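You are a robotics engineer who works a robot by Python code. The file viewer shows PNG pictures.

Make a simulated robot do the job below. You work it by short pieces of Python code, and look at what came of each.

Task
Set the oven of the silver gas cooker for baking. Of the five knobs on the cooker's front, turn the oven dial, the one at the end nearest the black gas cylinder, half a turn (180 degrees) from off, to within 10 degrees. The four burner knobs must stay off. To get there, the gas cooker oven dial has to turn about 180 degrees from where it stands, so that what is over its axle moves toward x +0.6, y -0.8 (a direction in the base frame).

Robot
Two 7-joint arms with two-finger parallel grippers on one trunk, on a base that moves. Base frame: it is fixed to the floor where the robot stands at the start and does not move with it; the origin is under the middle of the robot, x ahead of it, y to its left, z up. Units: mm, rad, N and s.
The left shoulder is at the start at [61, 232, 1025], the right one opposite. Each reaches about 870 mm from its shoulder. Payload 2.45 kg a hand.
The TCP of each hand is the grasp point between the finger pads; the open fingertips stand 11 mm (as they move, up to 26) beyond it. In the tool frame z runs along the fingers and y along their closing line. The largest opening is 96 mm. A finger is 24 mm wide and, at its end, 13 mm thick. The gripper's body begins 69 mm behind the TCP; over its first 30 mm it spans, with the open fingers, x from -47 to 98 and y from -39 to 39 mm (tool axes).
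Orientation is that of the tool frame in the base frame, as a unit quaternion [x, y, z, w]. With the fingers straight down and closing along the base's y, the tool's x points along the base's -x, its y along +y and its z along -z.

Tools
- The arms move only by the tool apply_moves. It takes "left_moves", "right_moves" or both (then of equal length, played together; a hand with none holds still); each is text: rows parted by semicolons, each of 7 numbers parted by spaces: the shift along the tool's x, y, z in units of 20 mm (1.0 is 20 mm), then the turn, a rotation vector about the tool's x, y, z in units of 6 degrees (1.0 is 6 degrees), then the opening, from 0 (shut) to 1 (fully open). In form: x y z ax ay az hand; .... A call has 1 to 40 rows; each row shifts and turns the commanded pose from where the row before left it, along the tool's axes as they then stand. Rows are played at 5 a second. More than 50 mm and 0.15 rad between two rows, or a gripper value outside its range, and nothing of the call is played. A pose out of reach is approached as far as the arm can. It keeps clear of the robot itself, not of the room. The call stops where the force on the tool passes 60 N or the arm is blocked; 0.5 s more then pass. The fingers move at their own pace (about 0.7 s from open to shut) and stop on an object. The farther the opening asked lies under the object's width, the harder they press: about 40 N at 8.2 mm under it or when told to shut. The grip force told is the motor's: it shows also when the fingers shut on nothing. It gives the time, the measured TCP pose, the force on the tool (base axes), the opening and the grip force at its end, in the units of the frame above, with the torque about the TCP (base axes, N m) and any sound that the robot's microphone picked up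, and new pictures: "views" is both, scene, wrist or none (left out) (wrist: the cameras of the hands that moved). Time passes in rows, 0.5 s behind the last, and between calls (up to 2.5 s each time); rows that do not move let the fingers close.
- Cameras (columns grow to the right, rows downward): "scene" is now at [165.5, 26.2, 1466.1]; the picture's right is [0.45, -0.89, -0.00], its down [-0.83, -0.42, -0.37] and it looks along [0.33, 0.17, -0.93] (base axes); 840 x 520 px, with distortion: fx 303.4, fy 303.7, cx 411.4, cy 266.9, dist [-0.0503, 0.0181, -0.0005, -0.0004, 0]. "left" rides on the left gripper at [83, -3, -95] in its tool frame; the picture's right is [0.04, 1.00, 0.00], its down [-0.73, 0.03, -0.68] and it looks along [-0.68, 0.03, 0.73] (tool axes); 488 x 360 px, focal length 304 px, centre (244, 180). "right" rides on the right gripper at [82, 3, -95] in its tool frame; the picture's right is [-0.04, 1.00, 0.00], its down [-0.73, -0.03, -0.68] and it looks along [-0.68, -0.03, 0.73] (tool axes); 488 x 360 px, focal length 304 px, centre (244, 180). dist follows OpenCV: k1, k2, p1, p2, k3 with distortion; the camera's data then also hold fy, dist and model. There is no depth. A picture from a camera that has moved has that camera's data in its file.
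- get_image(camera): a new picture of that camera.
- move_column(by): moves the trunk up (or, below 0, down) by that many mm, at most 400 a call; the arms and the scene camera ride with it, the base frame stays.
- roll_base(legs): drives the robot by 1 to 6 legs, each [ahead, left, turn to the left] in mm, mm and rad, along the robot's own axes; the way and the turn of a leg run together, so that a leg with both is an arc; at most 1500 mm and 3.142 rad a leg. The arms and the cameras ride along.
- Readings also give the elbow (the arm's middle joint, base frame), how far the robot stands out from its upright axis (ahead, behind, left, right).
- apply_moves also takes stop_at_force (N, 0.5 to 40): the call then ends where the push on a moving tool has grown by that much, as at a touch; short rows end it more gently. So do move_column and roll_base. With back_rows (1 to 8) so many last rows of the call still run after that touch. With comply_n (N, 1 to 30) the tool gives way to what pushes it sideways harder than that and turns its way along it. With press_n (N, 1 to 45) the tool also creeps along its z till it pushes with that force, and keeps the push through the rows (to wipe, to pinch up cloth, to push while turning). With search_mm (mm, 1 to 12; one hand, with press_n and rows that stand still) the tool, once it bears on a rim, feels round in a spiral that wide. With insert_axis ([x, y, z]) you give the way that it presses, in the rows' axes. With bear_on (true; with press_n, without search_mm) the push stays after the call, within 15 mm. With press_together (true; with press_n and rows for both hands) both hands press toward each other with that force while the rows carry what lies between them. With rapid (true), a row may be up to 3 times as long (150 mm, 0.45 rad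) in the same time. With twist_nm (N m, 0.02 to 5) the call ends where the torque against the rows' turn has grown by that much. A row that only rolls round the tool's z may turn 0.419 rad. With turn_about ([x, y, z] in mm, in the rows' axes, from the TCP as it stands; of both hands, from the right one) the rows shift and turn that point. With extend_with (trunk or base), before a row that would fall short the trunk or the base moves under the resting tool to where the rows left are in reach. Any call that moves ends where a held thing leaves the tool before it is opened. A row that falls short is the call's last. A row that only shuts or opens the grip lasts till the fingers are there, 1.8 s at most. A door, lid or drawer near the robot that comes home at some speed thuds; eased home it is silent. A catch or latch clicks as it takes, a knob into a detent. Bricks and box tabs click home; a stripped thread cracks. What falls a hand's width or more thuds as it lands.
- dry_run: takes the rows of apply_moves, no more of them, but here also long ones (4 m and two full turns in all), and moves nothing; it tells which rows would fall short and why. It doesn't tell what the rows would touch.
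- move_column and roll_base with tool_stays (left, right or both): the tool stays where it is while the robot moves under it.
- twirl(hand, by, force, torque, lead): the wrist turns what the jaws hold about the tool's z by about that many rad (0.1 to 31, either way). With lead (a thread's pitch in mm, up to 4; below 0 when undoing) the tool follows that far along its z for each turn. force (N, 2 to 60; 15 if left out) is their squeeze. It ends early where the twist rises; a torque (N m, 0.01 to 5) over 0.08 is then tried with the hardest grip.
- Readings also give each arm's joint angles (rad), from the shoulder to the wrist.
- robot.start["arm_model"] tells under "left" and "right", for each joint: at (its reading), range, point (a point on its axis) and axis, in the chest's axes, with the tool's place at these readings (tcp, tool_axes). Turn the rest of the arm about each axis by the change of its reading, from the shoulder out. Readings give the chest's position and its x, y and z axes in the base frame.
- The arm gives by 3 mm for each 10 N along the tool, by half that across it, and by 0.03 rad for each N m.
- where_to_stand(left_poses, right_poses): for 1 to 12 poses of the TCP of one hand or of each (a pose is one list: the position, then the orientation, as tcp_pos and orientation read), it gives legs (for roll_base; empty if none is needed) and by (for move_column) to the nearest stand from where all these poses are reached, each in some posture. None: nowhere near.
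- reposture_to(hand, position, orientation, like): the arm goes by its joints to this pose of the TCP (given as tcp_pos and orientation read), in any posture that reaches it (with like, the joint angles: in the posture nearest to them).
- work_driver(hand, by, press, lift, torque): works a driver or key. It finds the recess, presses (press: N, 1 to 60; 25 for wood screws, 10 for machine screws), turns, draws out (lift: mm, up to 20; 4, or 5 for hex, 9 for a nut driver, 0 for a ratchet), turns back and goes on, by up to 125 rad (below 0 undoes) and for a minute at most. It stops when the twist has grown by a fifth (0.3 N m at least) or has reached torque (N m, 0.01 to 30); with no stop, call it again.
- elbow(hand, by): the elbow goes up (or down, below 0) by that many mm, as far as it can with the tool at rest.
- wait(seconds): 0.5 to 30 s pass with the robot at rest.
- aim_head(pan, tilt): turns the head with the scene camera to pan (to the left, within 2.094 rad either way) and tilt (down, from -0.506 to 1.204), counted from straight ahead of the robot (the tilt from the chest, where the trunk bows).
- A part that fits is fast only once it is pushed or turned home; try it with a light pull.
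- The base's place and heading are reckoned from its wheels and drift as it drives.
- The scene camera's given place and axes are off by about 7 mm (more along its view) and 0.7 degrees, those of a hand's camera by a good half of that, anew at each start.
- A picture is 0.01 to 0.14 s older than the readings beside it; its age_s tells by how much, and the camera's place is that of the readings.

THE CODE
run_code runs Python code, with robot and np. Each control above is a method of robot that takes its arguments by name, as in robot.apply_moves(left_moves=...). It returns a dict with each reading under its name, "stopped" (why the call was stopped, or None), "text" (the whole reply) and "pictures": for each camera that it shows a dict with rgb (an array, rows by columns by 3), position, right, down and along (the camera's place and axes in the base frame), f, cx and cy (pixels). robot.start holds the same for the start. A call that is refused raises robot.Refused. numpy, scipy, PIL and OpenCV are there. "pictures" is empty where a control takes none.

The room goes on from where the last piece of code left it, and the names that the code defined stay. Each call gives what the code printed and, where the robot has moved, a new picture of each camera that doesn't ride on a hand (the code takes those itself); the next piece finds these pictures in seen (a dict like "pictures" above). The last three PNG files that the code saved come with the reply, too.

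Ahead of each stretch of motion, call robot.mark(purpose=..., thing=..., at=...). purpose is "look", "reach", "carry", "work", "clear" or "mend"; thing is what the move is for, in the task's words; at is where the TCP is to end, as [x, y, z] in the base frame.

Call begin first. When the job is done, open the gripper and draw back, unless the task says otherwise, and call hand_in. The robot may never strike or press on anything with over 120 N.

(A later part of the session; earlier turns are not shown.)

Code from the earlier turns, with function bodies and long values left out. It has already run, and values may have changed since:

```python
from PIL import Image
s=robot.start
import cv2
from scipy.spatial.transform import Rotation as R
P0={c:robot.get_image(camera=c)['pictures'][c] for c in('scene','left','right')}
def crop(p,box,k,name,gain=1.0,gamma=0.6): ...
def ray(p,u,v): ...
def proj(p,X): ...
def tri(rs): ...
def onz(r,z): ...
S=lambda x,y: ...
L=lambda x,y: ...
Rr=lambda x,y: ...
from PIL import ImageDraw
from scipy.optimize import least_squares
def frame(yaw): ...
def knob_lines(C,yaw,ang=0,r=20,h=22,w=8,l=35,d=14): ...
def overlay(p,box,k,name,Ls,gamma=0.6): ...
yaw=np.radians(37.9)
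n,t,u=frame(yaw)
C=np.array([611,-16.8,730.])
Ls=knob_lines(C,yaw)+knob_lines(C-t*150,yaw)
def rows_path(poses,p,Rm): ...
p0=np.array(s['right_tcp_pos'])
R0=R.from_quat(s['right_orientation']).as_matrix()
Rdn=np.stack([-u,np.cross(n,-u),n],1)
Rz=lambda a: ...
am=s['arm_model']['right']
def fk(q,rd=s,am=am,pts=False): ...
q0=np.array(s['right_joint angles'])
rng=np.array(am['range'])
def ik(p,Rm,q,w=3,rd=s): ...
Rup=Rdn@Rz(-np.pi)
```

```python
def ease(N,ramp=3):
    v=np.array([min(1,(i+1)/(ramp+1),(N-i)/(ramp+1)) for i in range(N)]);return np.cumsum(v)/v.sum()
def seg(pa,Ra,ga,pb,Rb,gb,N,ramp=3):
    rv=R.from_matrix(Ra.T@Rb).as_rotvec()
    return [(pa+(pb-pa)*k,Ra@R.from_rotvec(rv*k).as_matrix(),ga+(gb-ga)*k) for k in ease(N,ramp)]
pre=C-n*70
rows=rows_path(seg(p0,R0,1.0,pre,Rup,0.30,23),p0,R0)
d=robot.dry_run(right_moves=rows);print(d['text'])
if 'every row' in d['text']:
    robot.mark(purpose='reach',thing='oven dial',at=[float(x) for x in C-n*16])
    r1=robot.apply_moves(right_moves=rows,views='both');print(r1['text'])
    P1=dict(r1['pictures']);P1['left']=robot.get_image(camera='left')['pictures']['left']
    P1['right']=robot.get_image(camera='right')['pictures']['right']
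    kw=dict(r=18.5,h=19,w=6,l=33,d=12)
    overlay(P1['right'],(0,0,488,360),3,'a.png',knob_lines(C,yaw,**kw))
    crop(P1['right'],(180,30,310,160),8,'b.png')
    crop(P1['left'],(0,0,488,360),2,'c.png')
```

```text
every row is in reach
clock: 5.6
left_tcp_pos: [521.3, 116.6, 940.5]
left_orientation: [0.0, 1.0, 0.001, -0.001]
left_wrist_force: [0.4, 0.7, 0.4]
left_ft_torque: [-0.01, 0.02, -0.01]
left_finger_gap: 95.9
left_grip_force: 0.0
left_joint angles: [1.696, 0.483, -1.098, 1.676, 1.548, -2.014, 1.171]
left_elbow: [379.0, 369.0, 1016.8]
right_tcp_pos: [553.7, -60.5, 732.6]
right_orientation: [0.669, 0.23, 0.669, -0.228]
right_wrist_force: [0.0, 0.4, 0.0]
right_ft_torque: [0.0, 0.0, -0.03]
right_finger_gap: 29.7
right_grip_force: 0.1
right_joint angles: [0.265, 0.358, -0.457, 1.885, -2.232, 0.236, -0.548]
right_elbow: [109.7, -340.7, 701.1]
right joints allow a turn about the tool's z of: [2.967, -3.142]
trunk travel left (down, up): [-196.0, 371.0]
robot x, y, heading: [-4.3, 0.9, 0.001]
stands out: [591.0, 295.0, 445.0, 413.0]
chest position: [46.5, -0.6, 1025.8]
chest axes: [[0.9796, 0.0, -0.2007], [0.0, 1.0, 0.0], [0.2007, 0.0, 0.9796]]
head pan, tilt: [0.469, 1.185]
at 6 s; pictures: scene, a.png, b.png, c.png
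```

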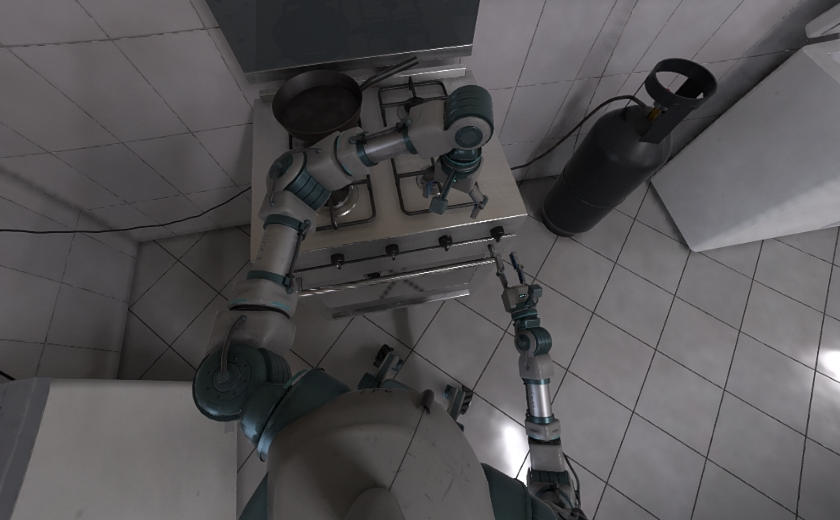

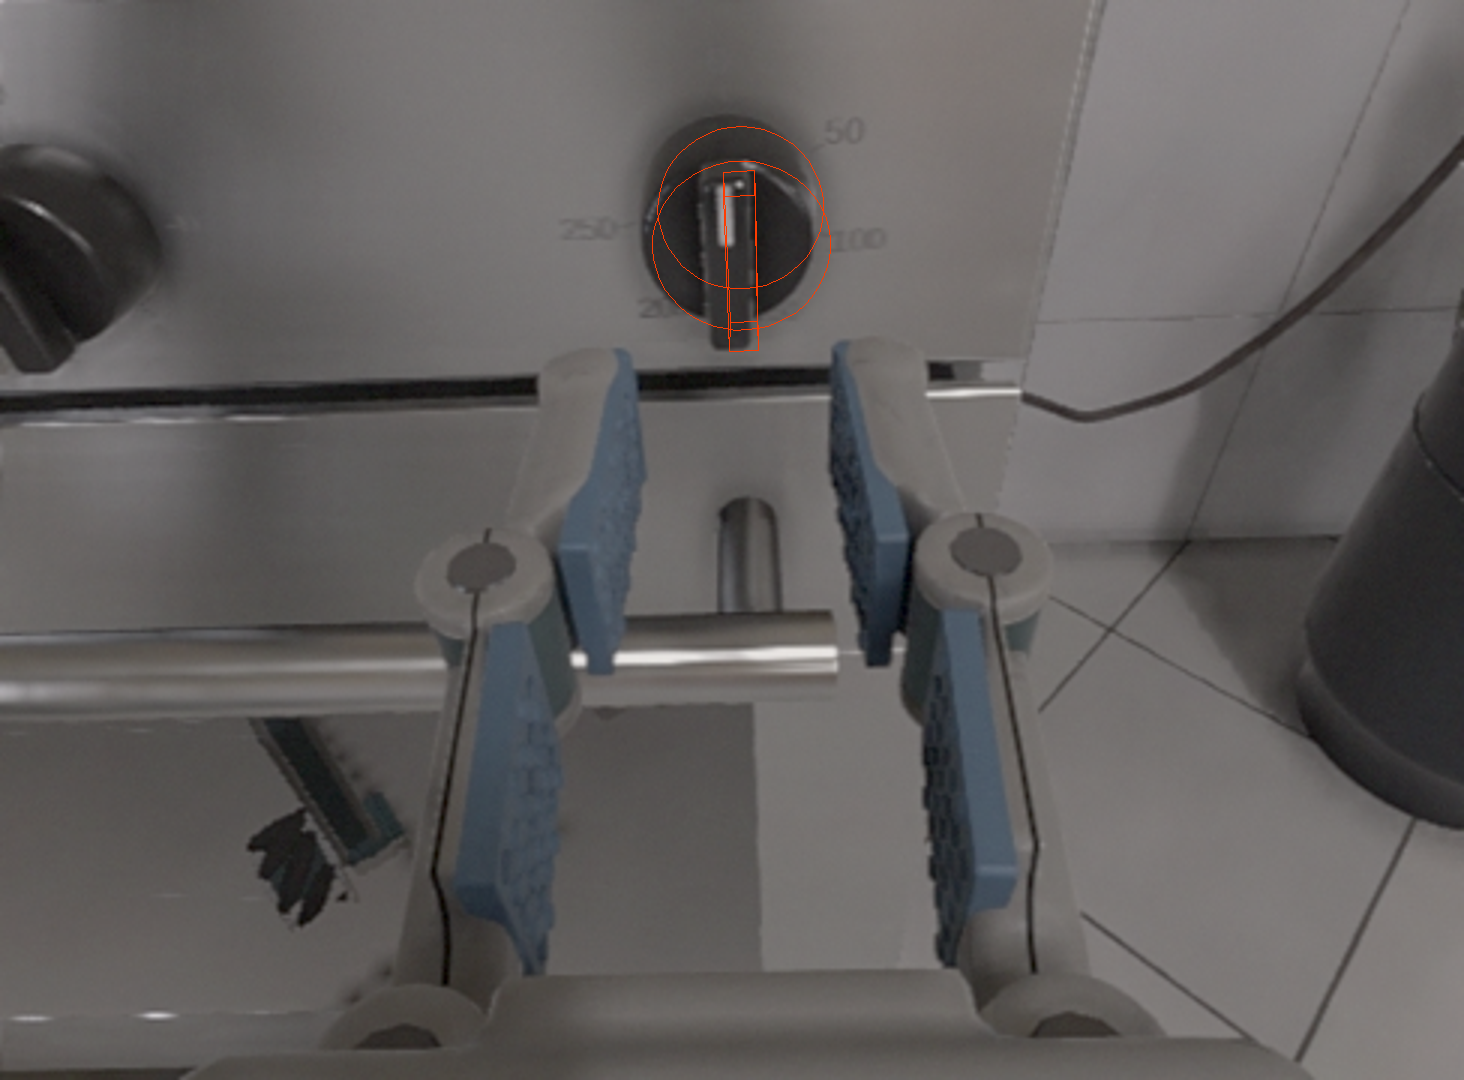

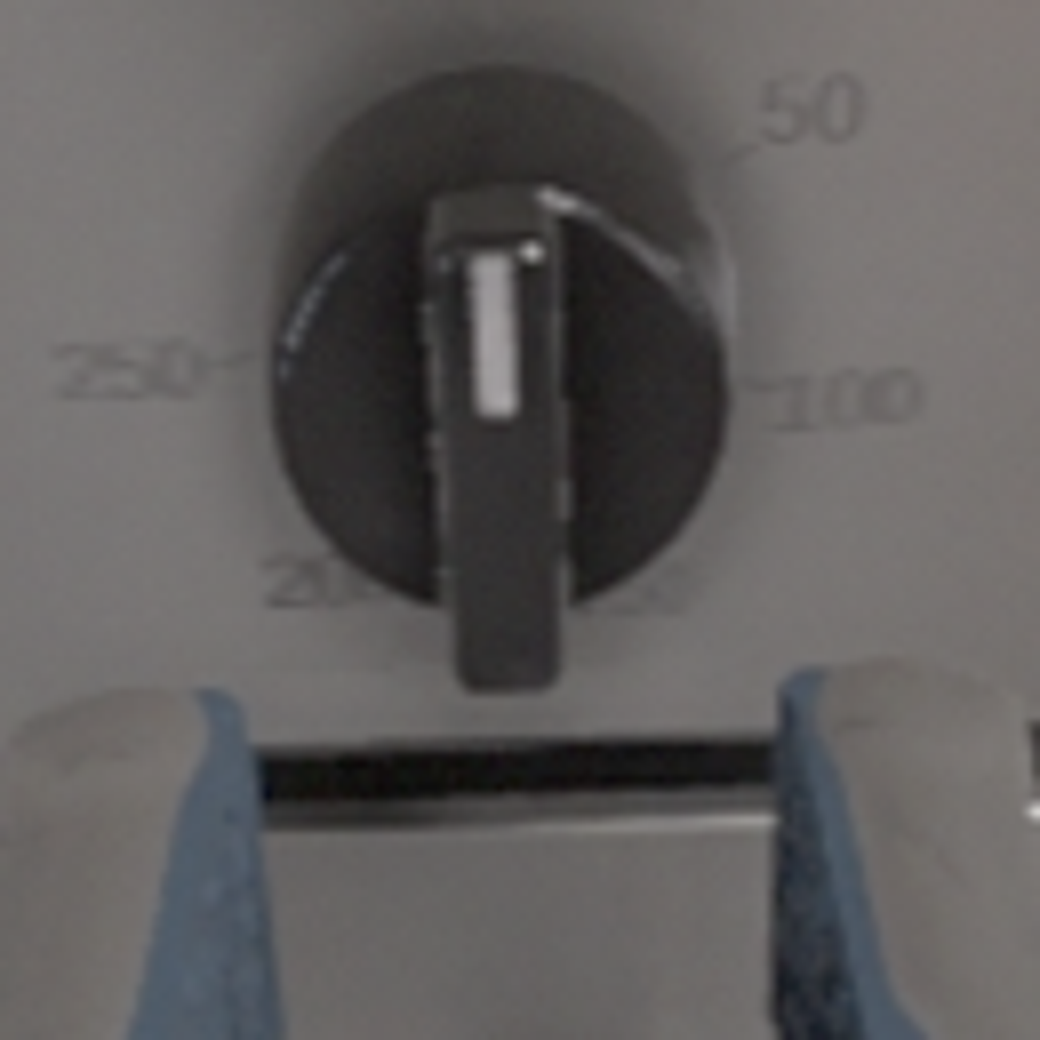

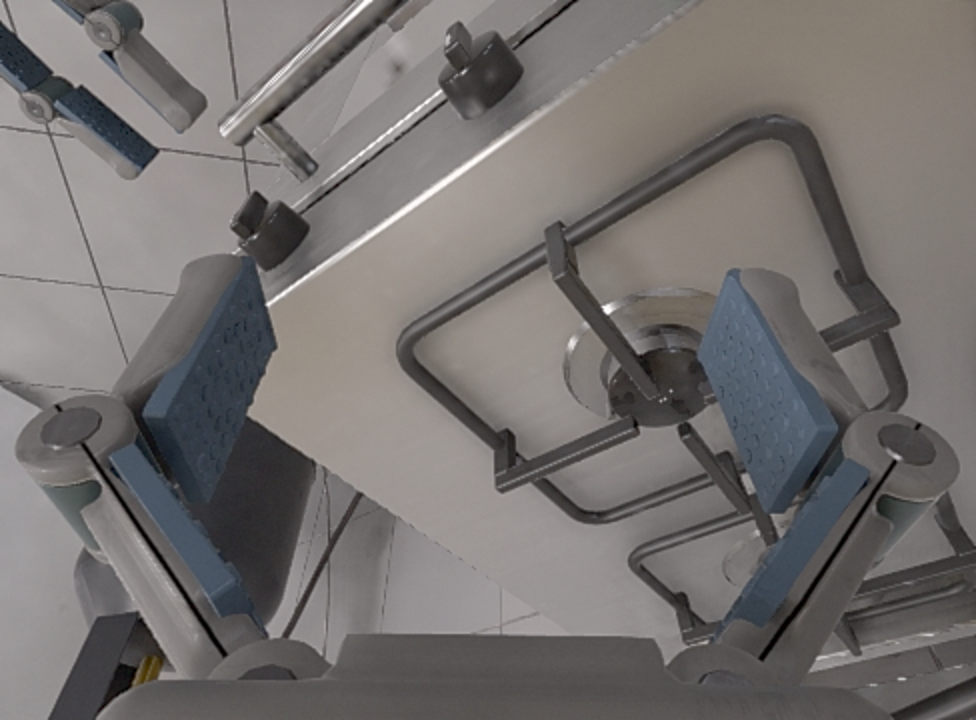

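```python
g=robot.get_image(camera='right');print(g['text']);print(g.keys())
print({k:v for k,v in P1['right'].items() if k!='rgb'})
print({k:v for k,v in g['pictures']['right'].items() if k!='rgb'})
P1b={'right':g['pictures']['right'],'left':robot.get_image(camera='left')['pictures']['left']}
def two(p,b1,b2,k,name):
    crop(p,b1,k,'t1.jpg');crop(p,b2,k,'t2.jpg')
    a,b=Image.open('t1.jpg'),Image.open('t2.jpg');im=Image.new('RGB',(a.width+b.width,a.height));im.paste(a,(0,0));im.paste(b,(a.width,0));im.save(name)
two(P0['right'],(60,120,150,270),(340,120,430,270),8,'a.png')
crop(P1b['right'],(160,20,330,230),6,'b.png')
crop(P1b['left'],(0,0,170,150),8,'c.png')
```

```text
taken
dict_keys(['stopped', 'text', 'taken', 'pictures'])
{'position': array([ 478.8, -121. ,  815.7]), 'right': array([ 0.61, -0.79, -0.03]), 'down': array([-0.56, -0.4 , -0.73]), 'along': array([ 0.56,  0.47, -0.68]), 'f': 304.4, 'cx': 244.0, 'cy': 180.0, 'age_s': 0.044}
{'position': array([ 478.8, -121. ,  815.7]), 'right': array([ 0.61, -0.79, -0.03]), 'down': array([-0.56, -0.4 , -0.73]), 'along': array([ 0.56,  0.47, -0.68]), 'f': 304.4, 'cx': 244.0, 'cy': 180.0, 'age_s': 0.044}
at 6 s; pictures: a.png, b.png, c.png
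```

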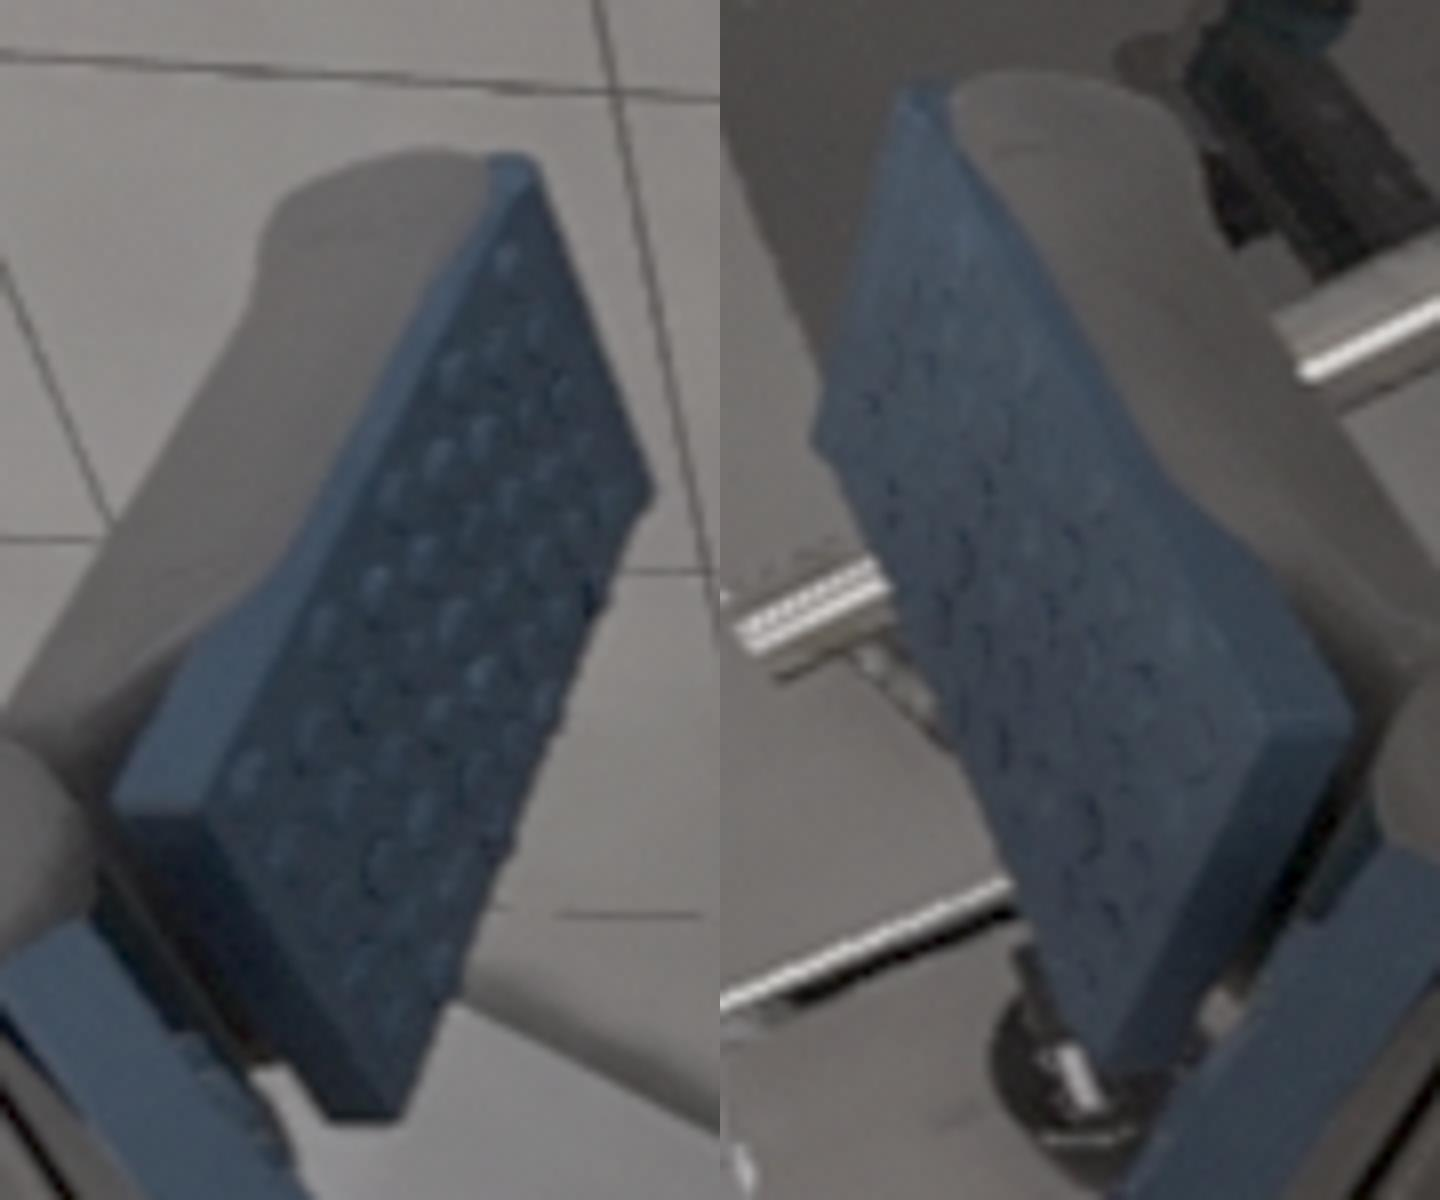

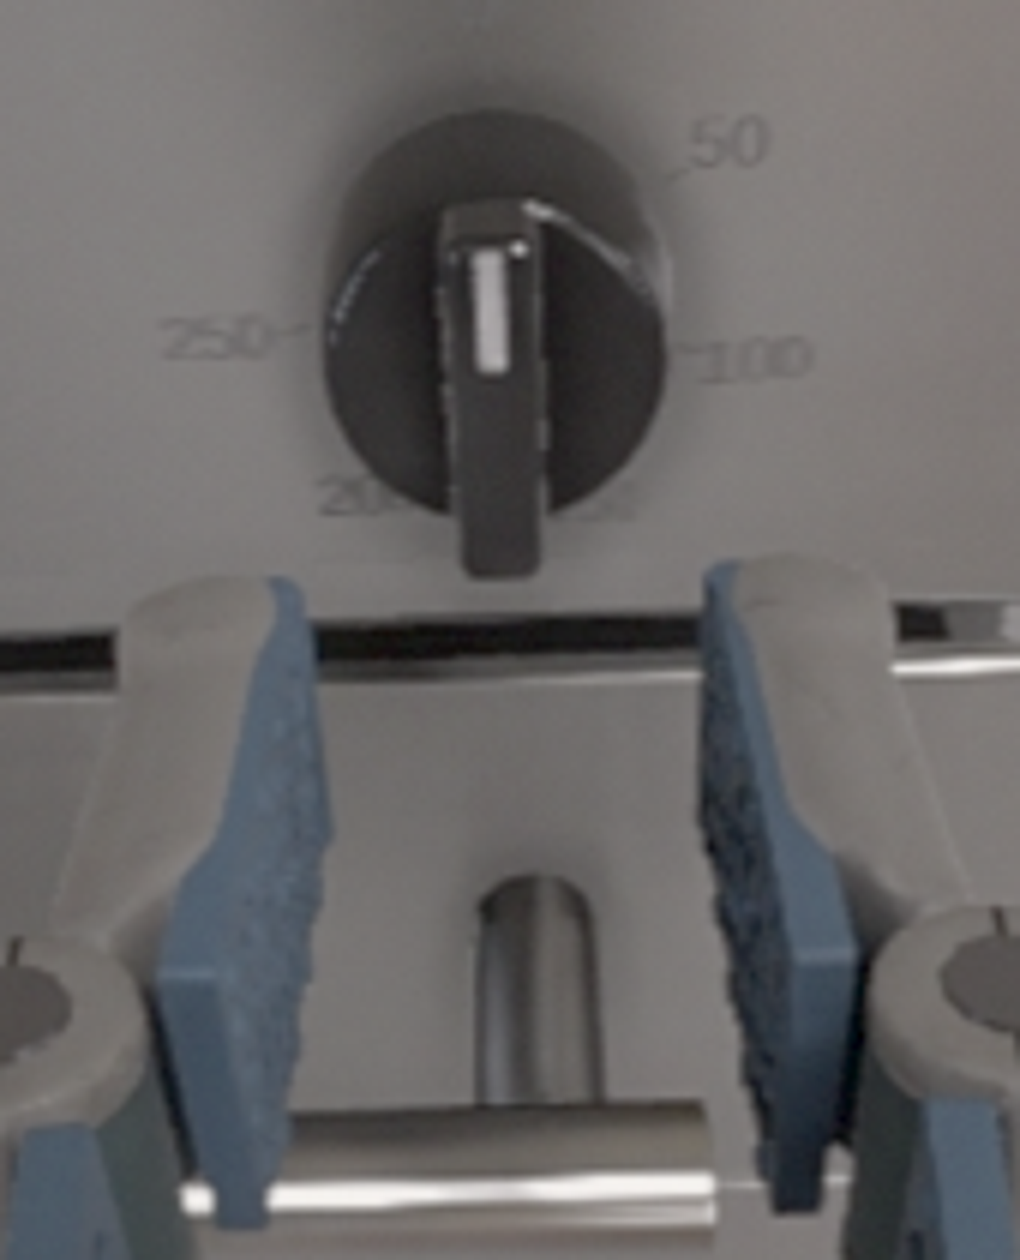

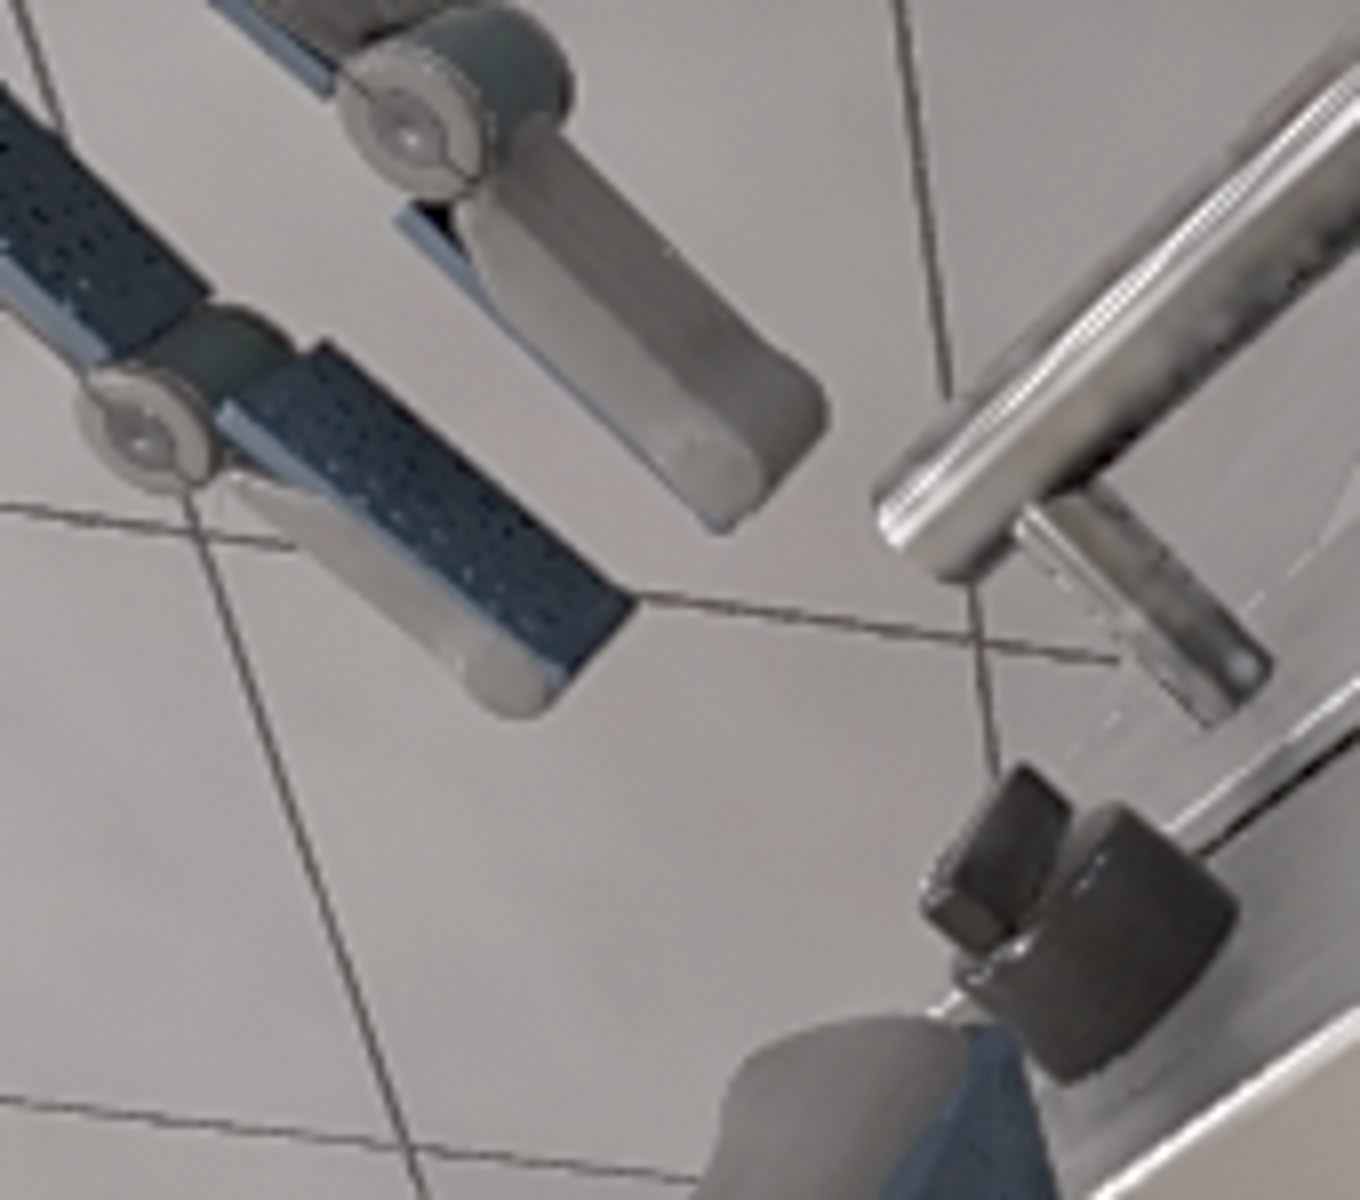

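```python
from scipy.spatial import ConvexHull
def px(pts,box,k): return np.array(pts,float)/k+np.array(box[:2])-.5
def pose(rd,h='right'): return np.array(rd[h+'_tcp_pos']),R.from_quat(rd[h+'_orientation']).as_matrix()
def adj(p,e):
    A=np.stack([p['right'],p['down'],p['along']],1);q=dict(p)
    q['position']=p['position']+A@e[:3];B=A@R.from_rotvec(np.radians(e[3:])).as_matrix()
    q['right'],q['down'],q['along']=B.T;return q
def hull_d(uv,pts):
    H=ConvexHull(uv).equations;return (pts@H[:,:2].T+H[:,2]).max(1)
f0=np.r_[px([(532,155),(657,490),(203,810),(400,1120)],(60,120),8),px([(180,88),(90,442),(548,732),(382,1075)],(340,120),8)]
f1=px([(300,580),(335,832),(217,975),(266,1228),(703,566),(699,820),(797,958),(774,1213)],(160,20),6)
fl=px([(718,538),(393,220),(565,677),(640,598),(228,400),(325,340)],(0,0),8);fli=[0,2,4,5,6,7]
cyR=px([(495,108),(420,126),(370,172),(323,350),(335,420),(370,472),(410,502),(445,515),(555,511),(600,485),(640,432),(666,350),(570,126),(620,175)],(160,20),6)
rbR=px([(441,230),(443,300),(451,420),(461,550),(500,579),(542,550),(544,430),(541,290),(490,200)],(160,20),6)
cyL=px([(1120,803),(1180,850),(1240,908),(1215,960),(1170,1012),(1120,1058),(1068,1085),(1000,1022),(955,975),(1085,820)],(0,0),8)
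rbL=px([(1022,762),(1060,797),(985,805),(950,855),(920,900),(945,932),(970,952)],(0,0),8)
lnR=[px([(0,633),(830,610)],(0,0),3),px([(0,397),(930,363)],(0,0),3)]
lnL=[px([(262,912),(1190,255)],(90,0),6)]
def pads(rd,wx,zt,ln,go):
    p,Rm=pose(rd);y=rd['right_finger_gap']/2+go
    return np.array([p+Rm@[sx*wx,sy*y,z] for sy in(-1,1) for z in(zt,zt-ln) for sx in(1,-1)])
def res(x,show=False):
    eR,eL=x[:6],x[6:12];wx,z0,z1,ln,go=x[12:17];Cc=x[17:20];yw=np.radians(x[20]);r,h,w,l,d=x[21:26]
    c0,c1,cl=adj(P0['right'],eR),adj(P1b['right'],eR),adj(P1b['left'],eL)
    K=knob_lines(Cc,yw,0,r,h,w,l,d);cy=np.vstack(K[:2]);rb=np.vstack(K[2:4]);tt=frame(yw)[1]
    o=[(proj(c0,pads(s,wx,z0,ln,go))-f0).ravel()/.7,(proj(c1,pads(r1,wx,z1,ln,go))-f1).ravel()/.7,(proj(cl,pads(r1,wx,z1,ln,go)[fli])-fl).ravel()/.5,
       hull_d(proj(c1,cy),cyR)/.5,hull_d(proj(c1,rb),rbR)/.6,hull_d(proj(cl,cy),cyL)/.5,hull_d(proj(cl,rb),rbL)/.5]
    for c,lns in((c1,lnR),(cl,lnL)):
        for a,b in lns:
            m=np.cross(ray(c,*a)[1],ray(c,*b)[1]);m/=np.linalg.norm(m);o.append([m@tt/0.004])
    o+= [eR/[2.5,2.5,2.5,.3,.3,.3],eL/[2.5,2.5,2.5,.3,.3,.3],[(z0-11)/1,go/.5,(x[20]-37.8)/.6]]
    if show:
        for a in o: print(np.array(a))
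    return np.concatenate(o)
x0=np.r_[np.zeros(12),11,11,24,40,0,C,37.9,18.5,19,9,36,12]
F=least_squares(res,x0,diff_step=None,x_scale=1.0);X=F.x;res(X,True)
sd=np.sqrt(np.diag(np.linalg.inv(F.jac.T@F.jac)))
print('eR',X[:6],'eL',X[6:12]);print('pad',X[12:17],sd[12:17]);print('C',X[17:21],sd[17:21]);print('r h w l d',X[21:],sd[21:])
p1,R1=pose(r1);print('in tool',R1.T@(X[17:20]-p1),R1.T@frame(np.radians(X[20]))[0],R1.T@u)
```

```text
[ 1.05  0.22 -0.54 -0.99  3.58 -2.02  3.13  2.25  4.93  1.29  4.31 -1.29
  0.66 -0.35 -0.19  0.86]
[-4.5  -0.55 -5.14 -2.49 -0.2   0.15 -0.11  1.16  1.98 -0.49  0.08 -2.35
 -4.26  0.44 -4.52  1.75]
[ 0.52 -1.55 -1.64  1.43  0.73  0.01 -0.67  0.53  2.03 -0.87  1.08 -2.74]
[ 1.68  1.29 -0.64 -1.34 -0.51  0.1   0.6   0.32  0.33 -0.37 -2.39 -0.98
  1.96 -0.17]
[ 0.23  0.28 -0.13 -0.94  2.68  0.04  1.23  1.15 -0.99]
[ 0.18  0.69  0.68 -0.65 -1.18 -1.03  0.36 -0.79 -0.5   0.6 ]
[-0.27 -0.85 -1.69 -0.44  0.36 -1.06 -1.33]
[-0.24]
[1.15]
[0.92]
[ 0.14 -0.23  1.17  1.36  1.48  0.12]
[ 0.18  0.43 -1.01 -0.99 -0.37  1.87]
[-0.4   2.12  0.48]
eR [ 0.34 -0.59  2.93  0.41  0.44  0.04] eL [ 0.46  1.07 -2.53 -0.3  -0.11  0.56]
pad [11.46 10.6  25.19 43.22  1.06] [0.1  0.89 0.91 0.25 0.13]
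C [610.13 -16.22 733.38  38.09] [0.83 0.64 0.38 0.19]
r h w l d [17.75 20.19  8.58 33.23 12.06] [0.14 0.51 0.26 0.52 0.44]
in tool [ 0.85 -0.41 71.73] [ 0.   -0.01  1.  ] [ 1.  0. -0.]
at 6 s; pictures: none, as the robot has not moved
```

```python
def pads2(rd,wx,zt,ln,gt,gr):
    p,Rm=pose(rd);y=rd['right_finger_gap']/2
    return np.array([p+Rm@[sx*wx,sy*(y+gg),z] for sy in(-1,1) for z,gg in((zt,gt),(zt-ln,gr)) for sx in(1,-1)])
def res2(x,show=False):
    eR,eL=x[:6],x[6:12];wx,z0,z1,ln,go=x[12:17];Cc=x[17:20];yw=np.radians(x[20]);r,h,w,l,d=x[21:26];g2,g3,g4=x[26:29]
    c0,c1,cl=adj(P0['right'],eR),adj(P1b['right'],eR),adj(P1b['left'],eL)
    K=knob_lines(Cc,yw,0,r,h,w,l,d);cy=np.vstack(K[:2]);rb=np.vstack(K[2:4]);tt=frame(yw)[1]
    o=[(proj(c0,pads2(s,wx,z0,ln,go,g2))-f0).ravel()/.7,(proj(c1,pads2(r1,wx,z1,ln,g3,g4))-f1).ravel()/.7,(proj(cl,pads2(r1,wx,z1,ln,g3,g4)[fli])-fl).ravel()/.5,
       hull_d(proj(c1,cy),cyR)/.5,hull_d(proj(c1,rb),rbR)/.6,hull_d(proj(cl,cy),cyL)/.5,hull_d(proj(cl,rb),rbL)/.5]
    for c,lns in((c1,lnR),(cl,lnL)):
        for a,b in lns:
            m=np.cross(ray(c,*a)[1],ray(c,*b)[1]);m/=np.linalg.norm(m);o.append([m@tt/0.004])
    o+= [eR/[2.5,2.5,2.5,.3,.3,.3],eL/[2.5,2.5,2.5,.3,.3,.3],[(z0-11)/1,go/1,g2/1,g3/1,g4/1,(x[20]-37.8)/.6]]
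    if show:
        for a in o: print(np.array(a))
    return np.concatenate(o)
F=least_squares(res2,np.r_[X,0,0,0]);X2=F.x;res2(X2,True)
sd=np.sqrt(np.diag(np.linalg.inv(F.jac.T@F.jac)))
print('eR',X2[:6],'eL',X2[6:12]);print('pad',X2[12:17],X2[26:],sd[12:17]);print('C',X2[17:21],sd[17:21]);print('r h w l d',X2[21:26],sd[21:26])
print('in tool',R1.T@(X2[17:20]-p1),R1.T@frame(np.radians(X2[20]))[0])
Cf=X2[17:20]
ps=[(Cf-n*16.5,Rup,.3)]+[(Cf-n*16.5,Rup@Rz(np.radians(186)*i/12),0) for i in range(0,13)]+[(Cf-n*110,Rup@Rz(np.pi),.35)]
print(robot.dry_run(right_moves=rows_path(ps,p1,R1))['text'])
kw=dict(zip('rhwld',X2[21:26]))
overlay(adj(P1b['right'],X2[:6]),(180,30,310,160),8,'b.png',knob_lines(Cf,np.radians(X2[20]),**kw))
```

```text
[ 3.08  0.71  1.76 -0.41  1.81 -2.05  2.14  1.39  2.75  1.97  1.89 -0.53
  2.46 -0.43  0.76 -0.02]
[-1.81 -0.51 -2.57 -2.15 -2.75  0.24 -2.15  0.75 -0.85 -0.26 -2.57 -1.85
 -1.67  0.39 -2.45  1.24]
[-1.08 -0.67 -0.21  0.76  0.81 -0.94 -0.13 -0.7   1.23  0.58  0.88 -1.6 ]
[ 1.58  1.16 -0.79 -1.18 -0.45  0.16  0.69  0.44  0.45 -0.28 -2.35 -0.88
  1.86 -0.25]
[ 0.31  0.33 -0.07 -0.87  2.35  0.    1.18  1.08 -0.64]
[ 0.01  0.47  0.53 -0.63 -1.09 -0.89  0.4  -0.73 -0.61  0.53]
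[-0.23 -1.19 -1.57 -0.39  0.36 -1.01 -1.3 ]
[-0.41]
[1.03]
[0.62]
[ 0.11 -0.98  1.01 -1.22  1.57  0.16]
[-0.36  0.19 -0.03 -0.53 -0.15  1.43]
[-0.59  0.42  1.9   0.17  1.77  0.57]
eR [ 0.28 -2.44  2.52 -0.37  0.47  0.05] eL [-0.89  0.48 -0.07 -0.16 -0.04  0.43]
pad [11.62 10.41 24.9  42.45  0.42] [1.9  0.17 1.77] [0.14 0.89 0.92 0.33 0.38]
C [609.9  -16.45 732.67  38.14] [0.85 0.66 0.4  0.19]
r h w l d [17.69 20.08  8.57 33.32 11.91] [0.16 0.5  0.26 0.55 0.43]
in tool [ 0.13 -0.37 71.41] [ 0.   -0.01  1.  ]
every row is in reach
at 6 s; pictures: scene, b.png
```

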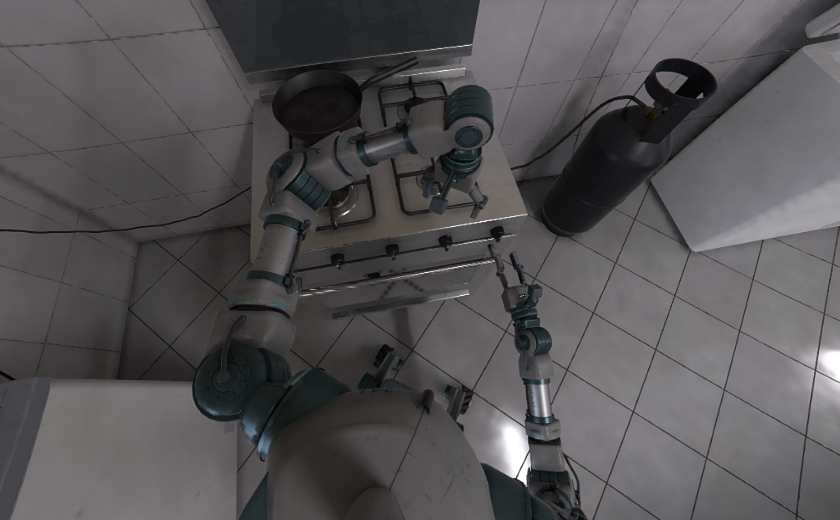

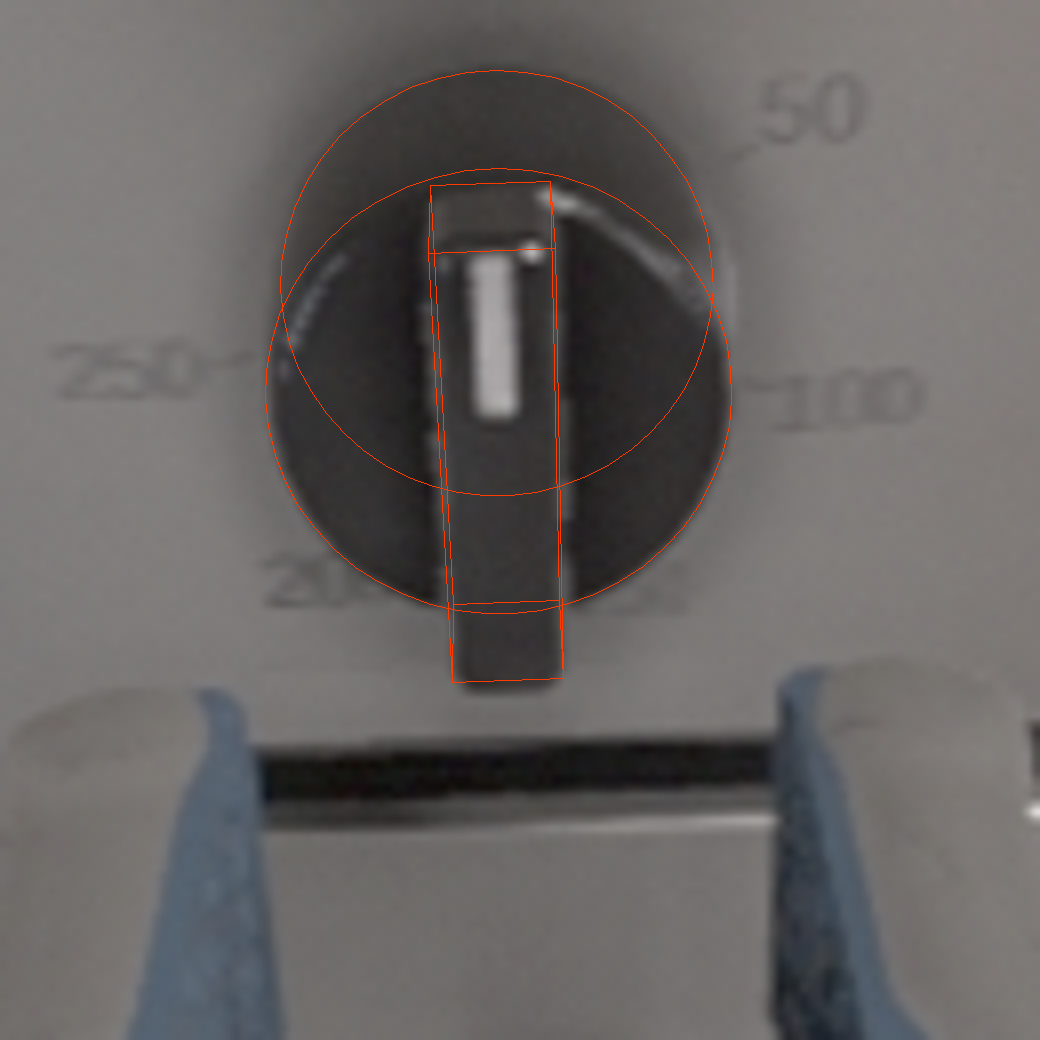

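```python
pc,Rc=pre.copy(),Rup.copy()
pn=pc+Rc@[0.4,-0.4,54]
rows=rows_path(seg(pc,Rc,.30,pn,Rc,.30,9,2),pc,Rc)
robot.mark(purpose='reach',thing='oven dial',at=[float(x) for x in Cf-n*16.5])
r2=robot.apply_moves(right_moves=rows,stop_at_force=8,views='none');print(r2['text']);pc=pn
P2={c:robot.get_image(camera=c)['pictures'][c] for c in('left','right')}
p2,R2=pose(r2);print('in tool',R2.T@(Cf-p2),R2.T@n,R2.T@u)
K=knob_lines(Cf,np.radians(X2[20]),**kw)
overlay(adj(P2['right'],X2[:6]),(160,60,330,230),6,'b.png',K)
overlay(adj(P2['left'],X2[6:12]),(60,40,180,150),10,'c.png',K)
```

```text
clock: 8.3
left_tcp_pos: [521.8, 116.8, 941.1]
left_orientation: [0.0, 1.0, 0.001, -0.001]
left_wrist_force: [0.1, -0.3, -0.3]
left_ft_torque: [0.0, -0.02, 0.01]
left_finger_gap: 95.9
left_grip_force: 0.0
left_joint angles: [1.696, 0.483, -1.098, 1.677, 1.548, -2.014, 1.171]
left_elbow: [379.0, 369.0, 1016.8]
right_tcp_pos: [596.8, -25.8, 731.5]
right_orientation: [0.67, 0.231, 0.668, -0.227]
right_wrist_force: [0.2, -0.6, -0.8]
right_ft_torque: [0.02, -0.03, -0.01]
right_finger_gap: 29.7
right_grip_force: 0.0
right_joint angles: [0.393, 0.251, -0.497, 1.728, -2.243, 0.239, -0.574]
right_elbow: [151.6, -304.1, 697.3]
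right joints allow a turn about the tool's z of: [2.443, -3.142]
trunk travel left (down, up): [-196.0, 371.0]
robot x, y, heading: [-4.3, 0.9, 0.001]
stands out: [634.0, 295.0, 446.0, 375.0]
chest position: [46.8, -0.4, 1025.7]
chest axes: [[0.9796, -0.0001, -0.201], [0.0, 1.0, -0.0002], [0.201, 0.0002, 0.9796]]
head pan, tilt: [0.469, 1.185]
in tool [ 1.24  0.64 16.08] [ 0. -0.  1.] [ 1.  0. -0.]
at 8 s; pictures: scene, b.png, c.png
```

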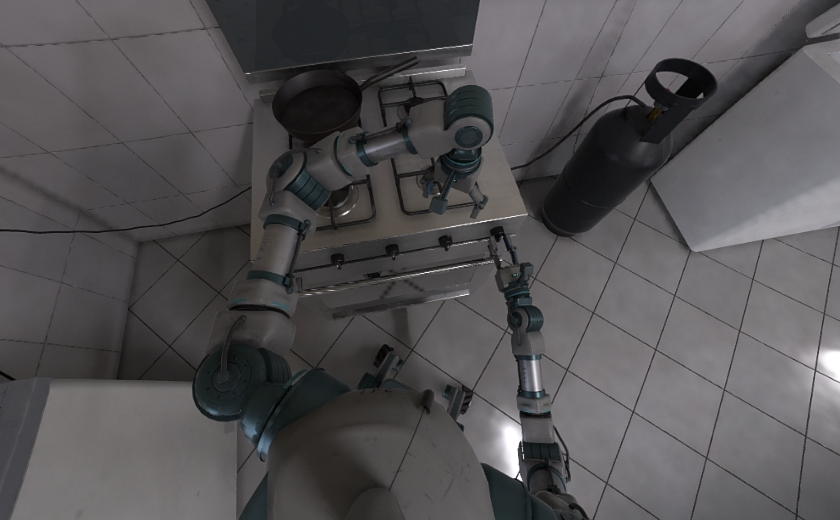

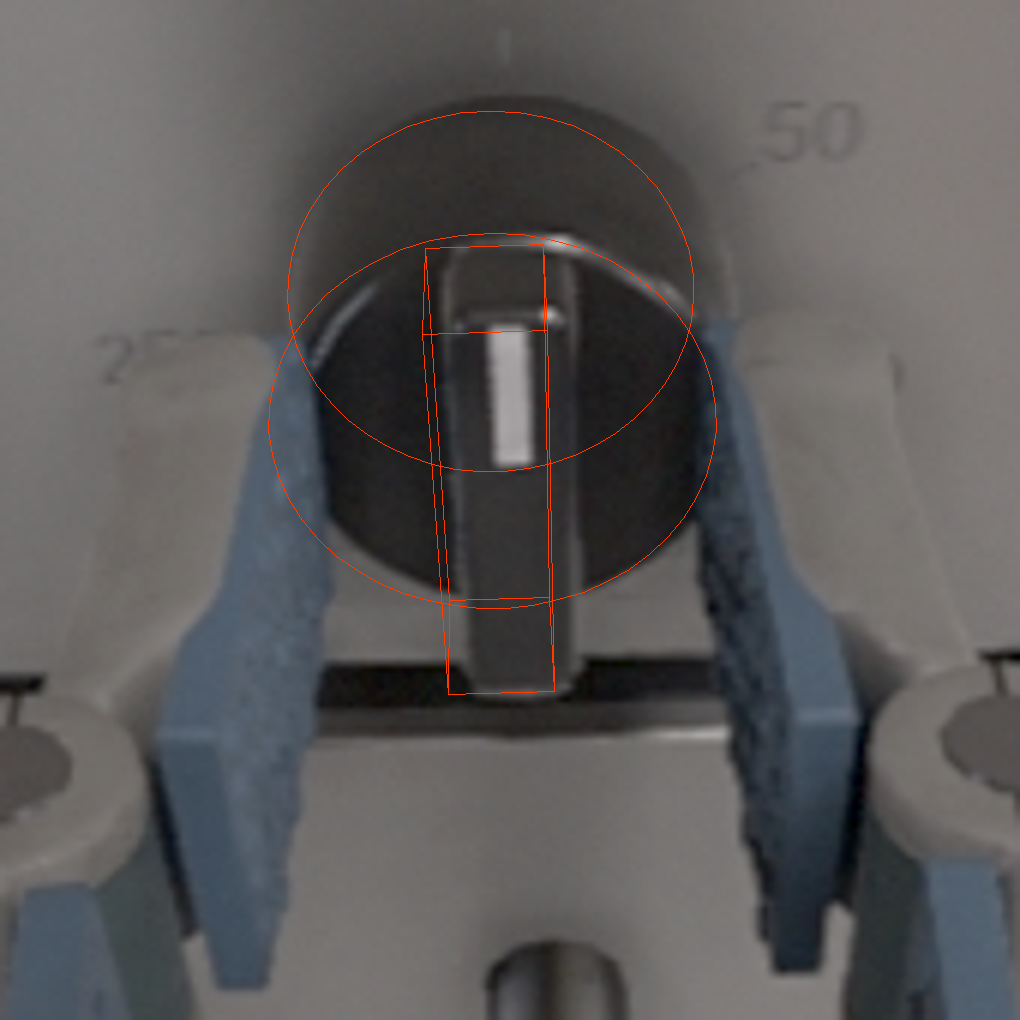

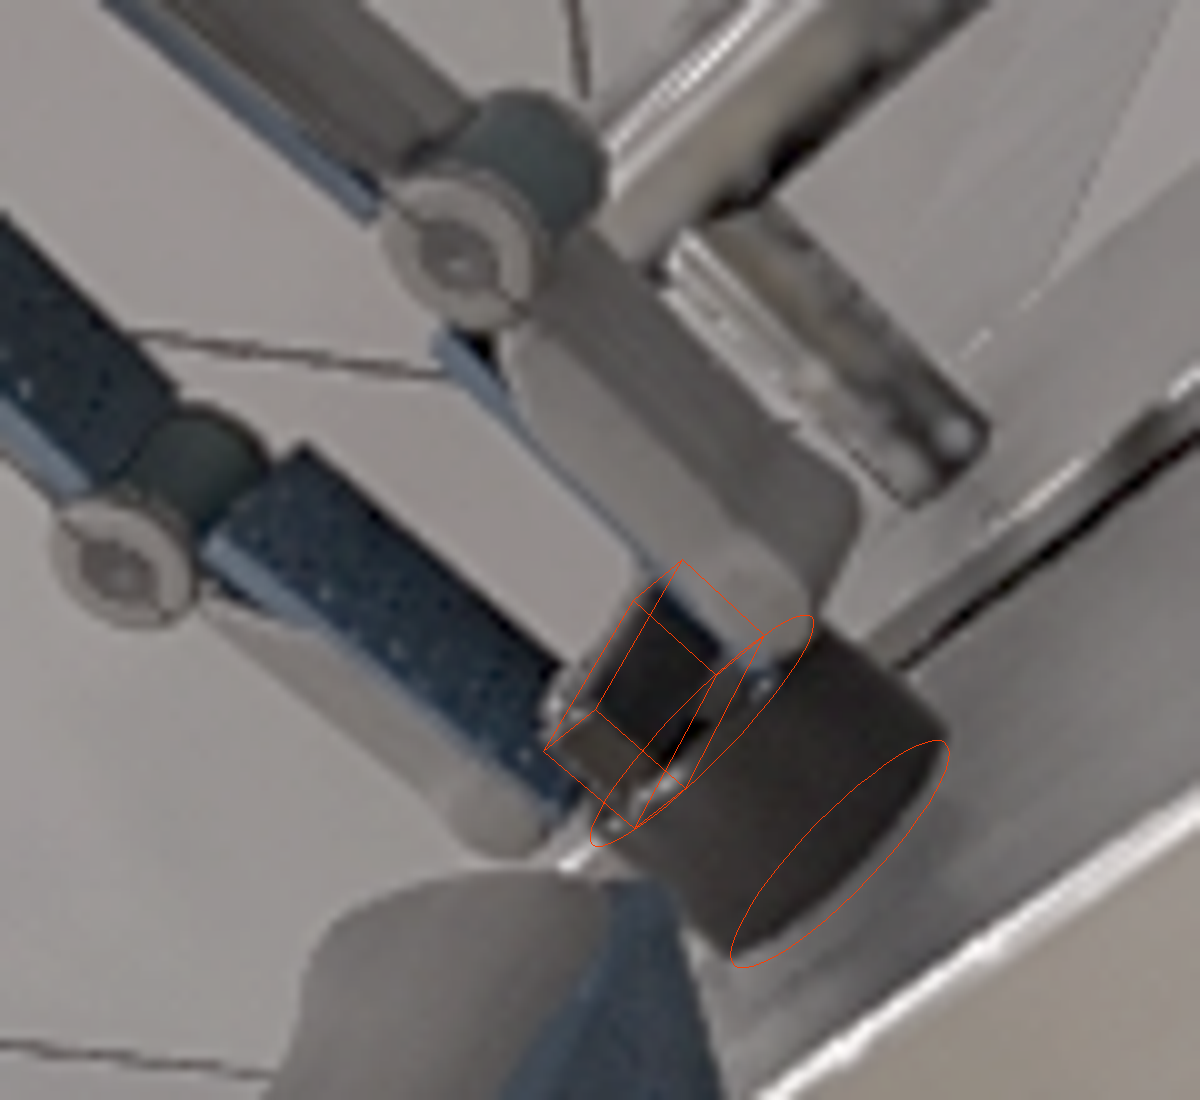

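```python
for step in (6,10,15,20):
    N=180//step
    print(step,robot.dry_run(right_moves=';'.join(['0 0 0 0 0 %.4f 0'%(step/6)]*N))['text'])
print(robot.dry_run(right_moves=';'.join(['0 0 0 0 0 1 0']*33))['text'])
print(robot.dry_run(right_moves=';'.join(['0 0 0 0 0 1 0.3']*30))['text'])
crop(P2['right'],(160,60,330,230),6,'b.png',gamma=.5)
crop(P2['left'],(60,40,180,150),10,'c.png',gamma=.5)
```

```text
6 every row is in reach
10 every row is in reach
15 every row is in reach
20 every row is in reach
every row is in reach
every row is in reach
at 8 s; pictures: scene, b.png, c.png
```

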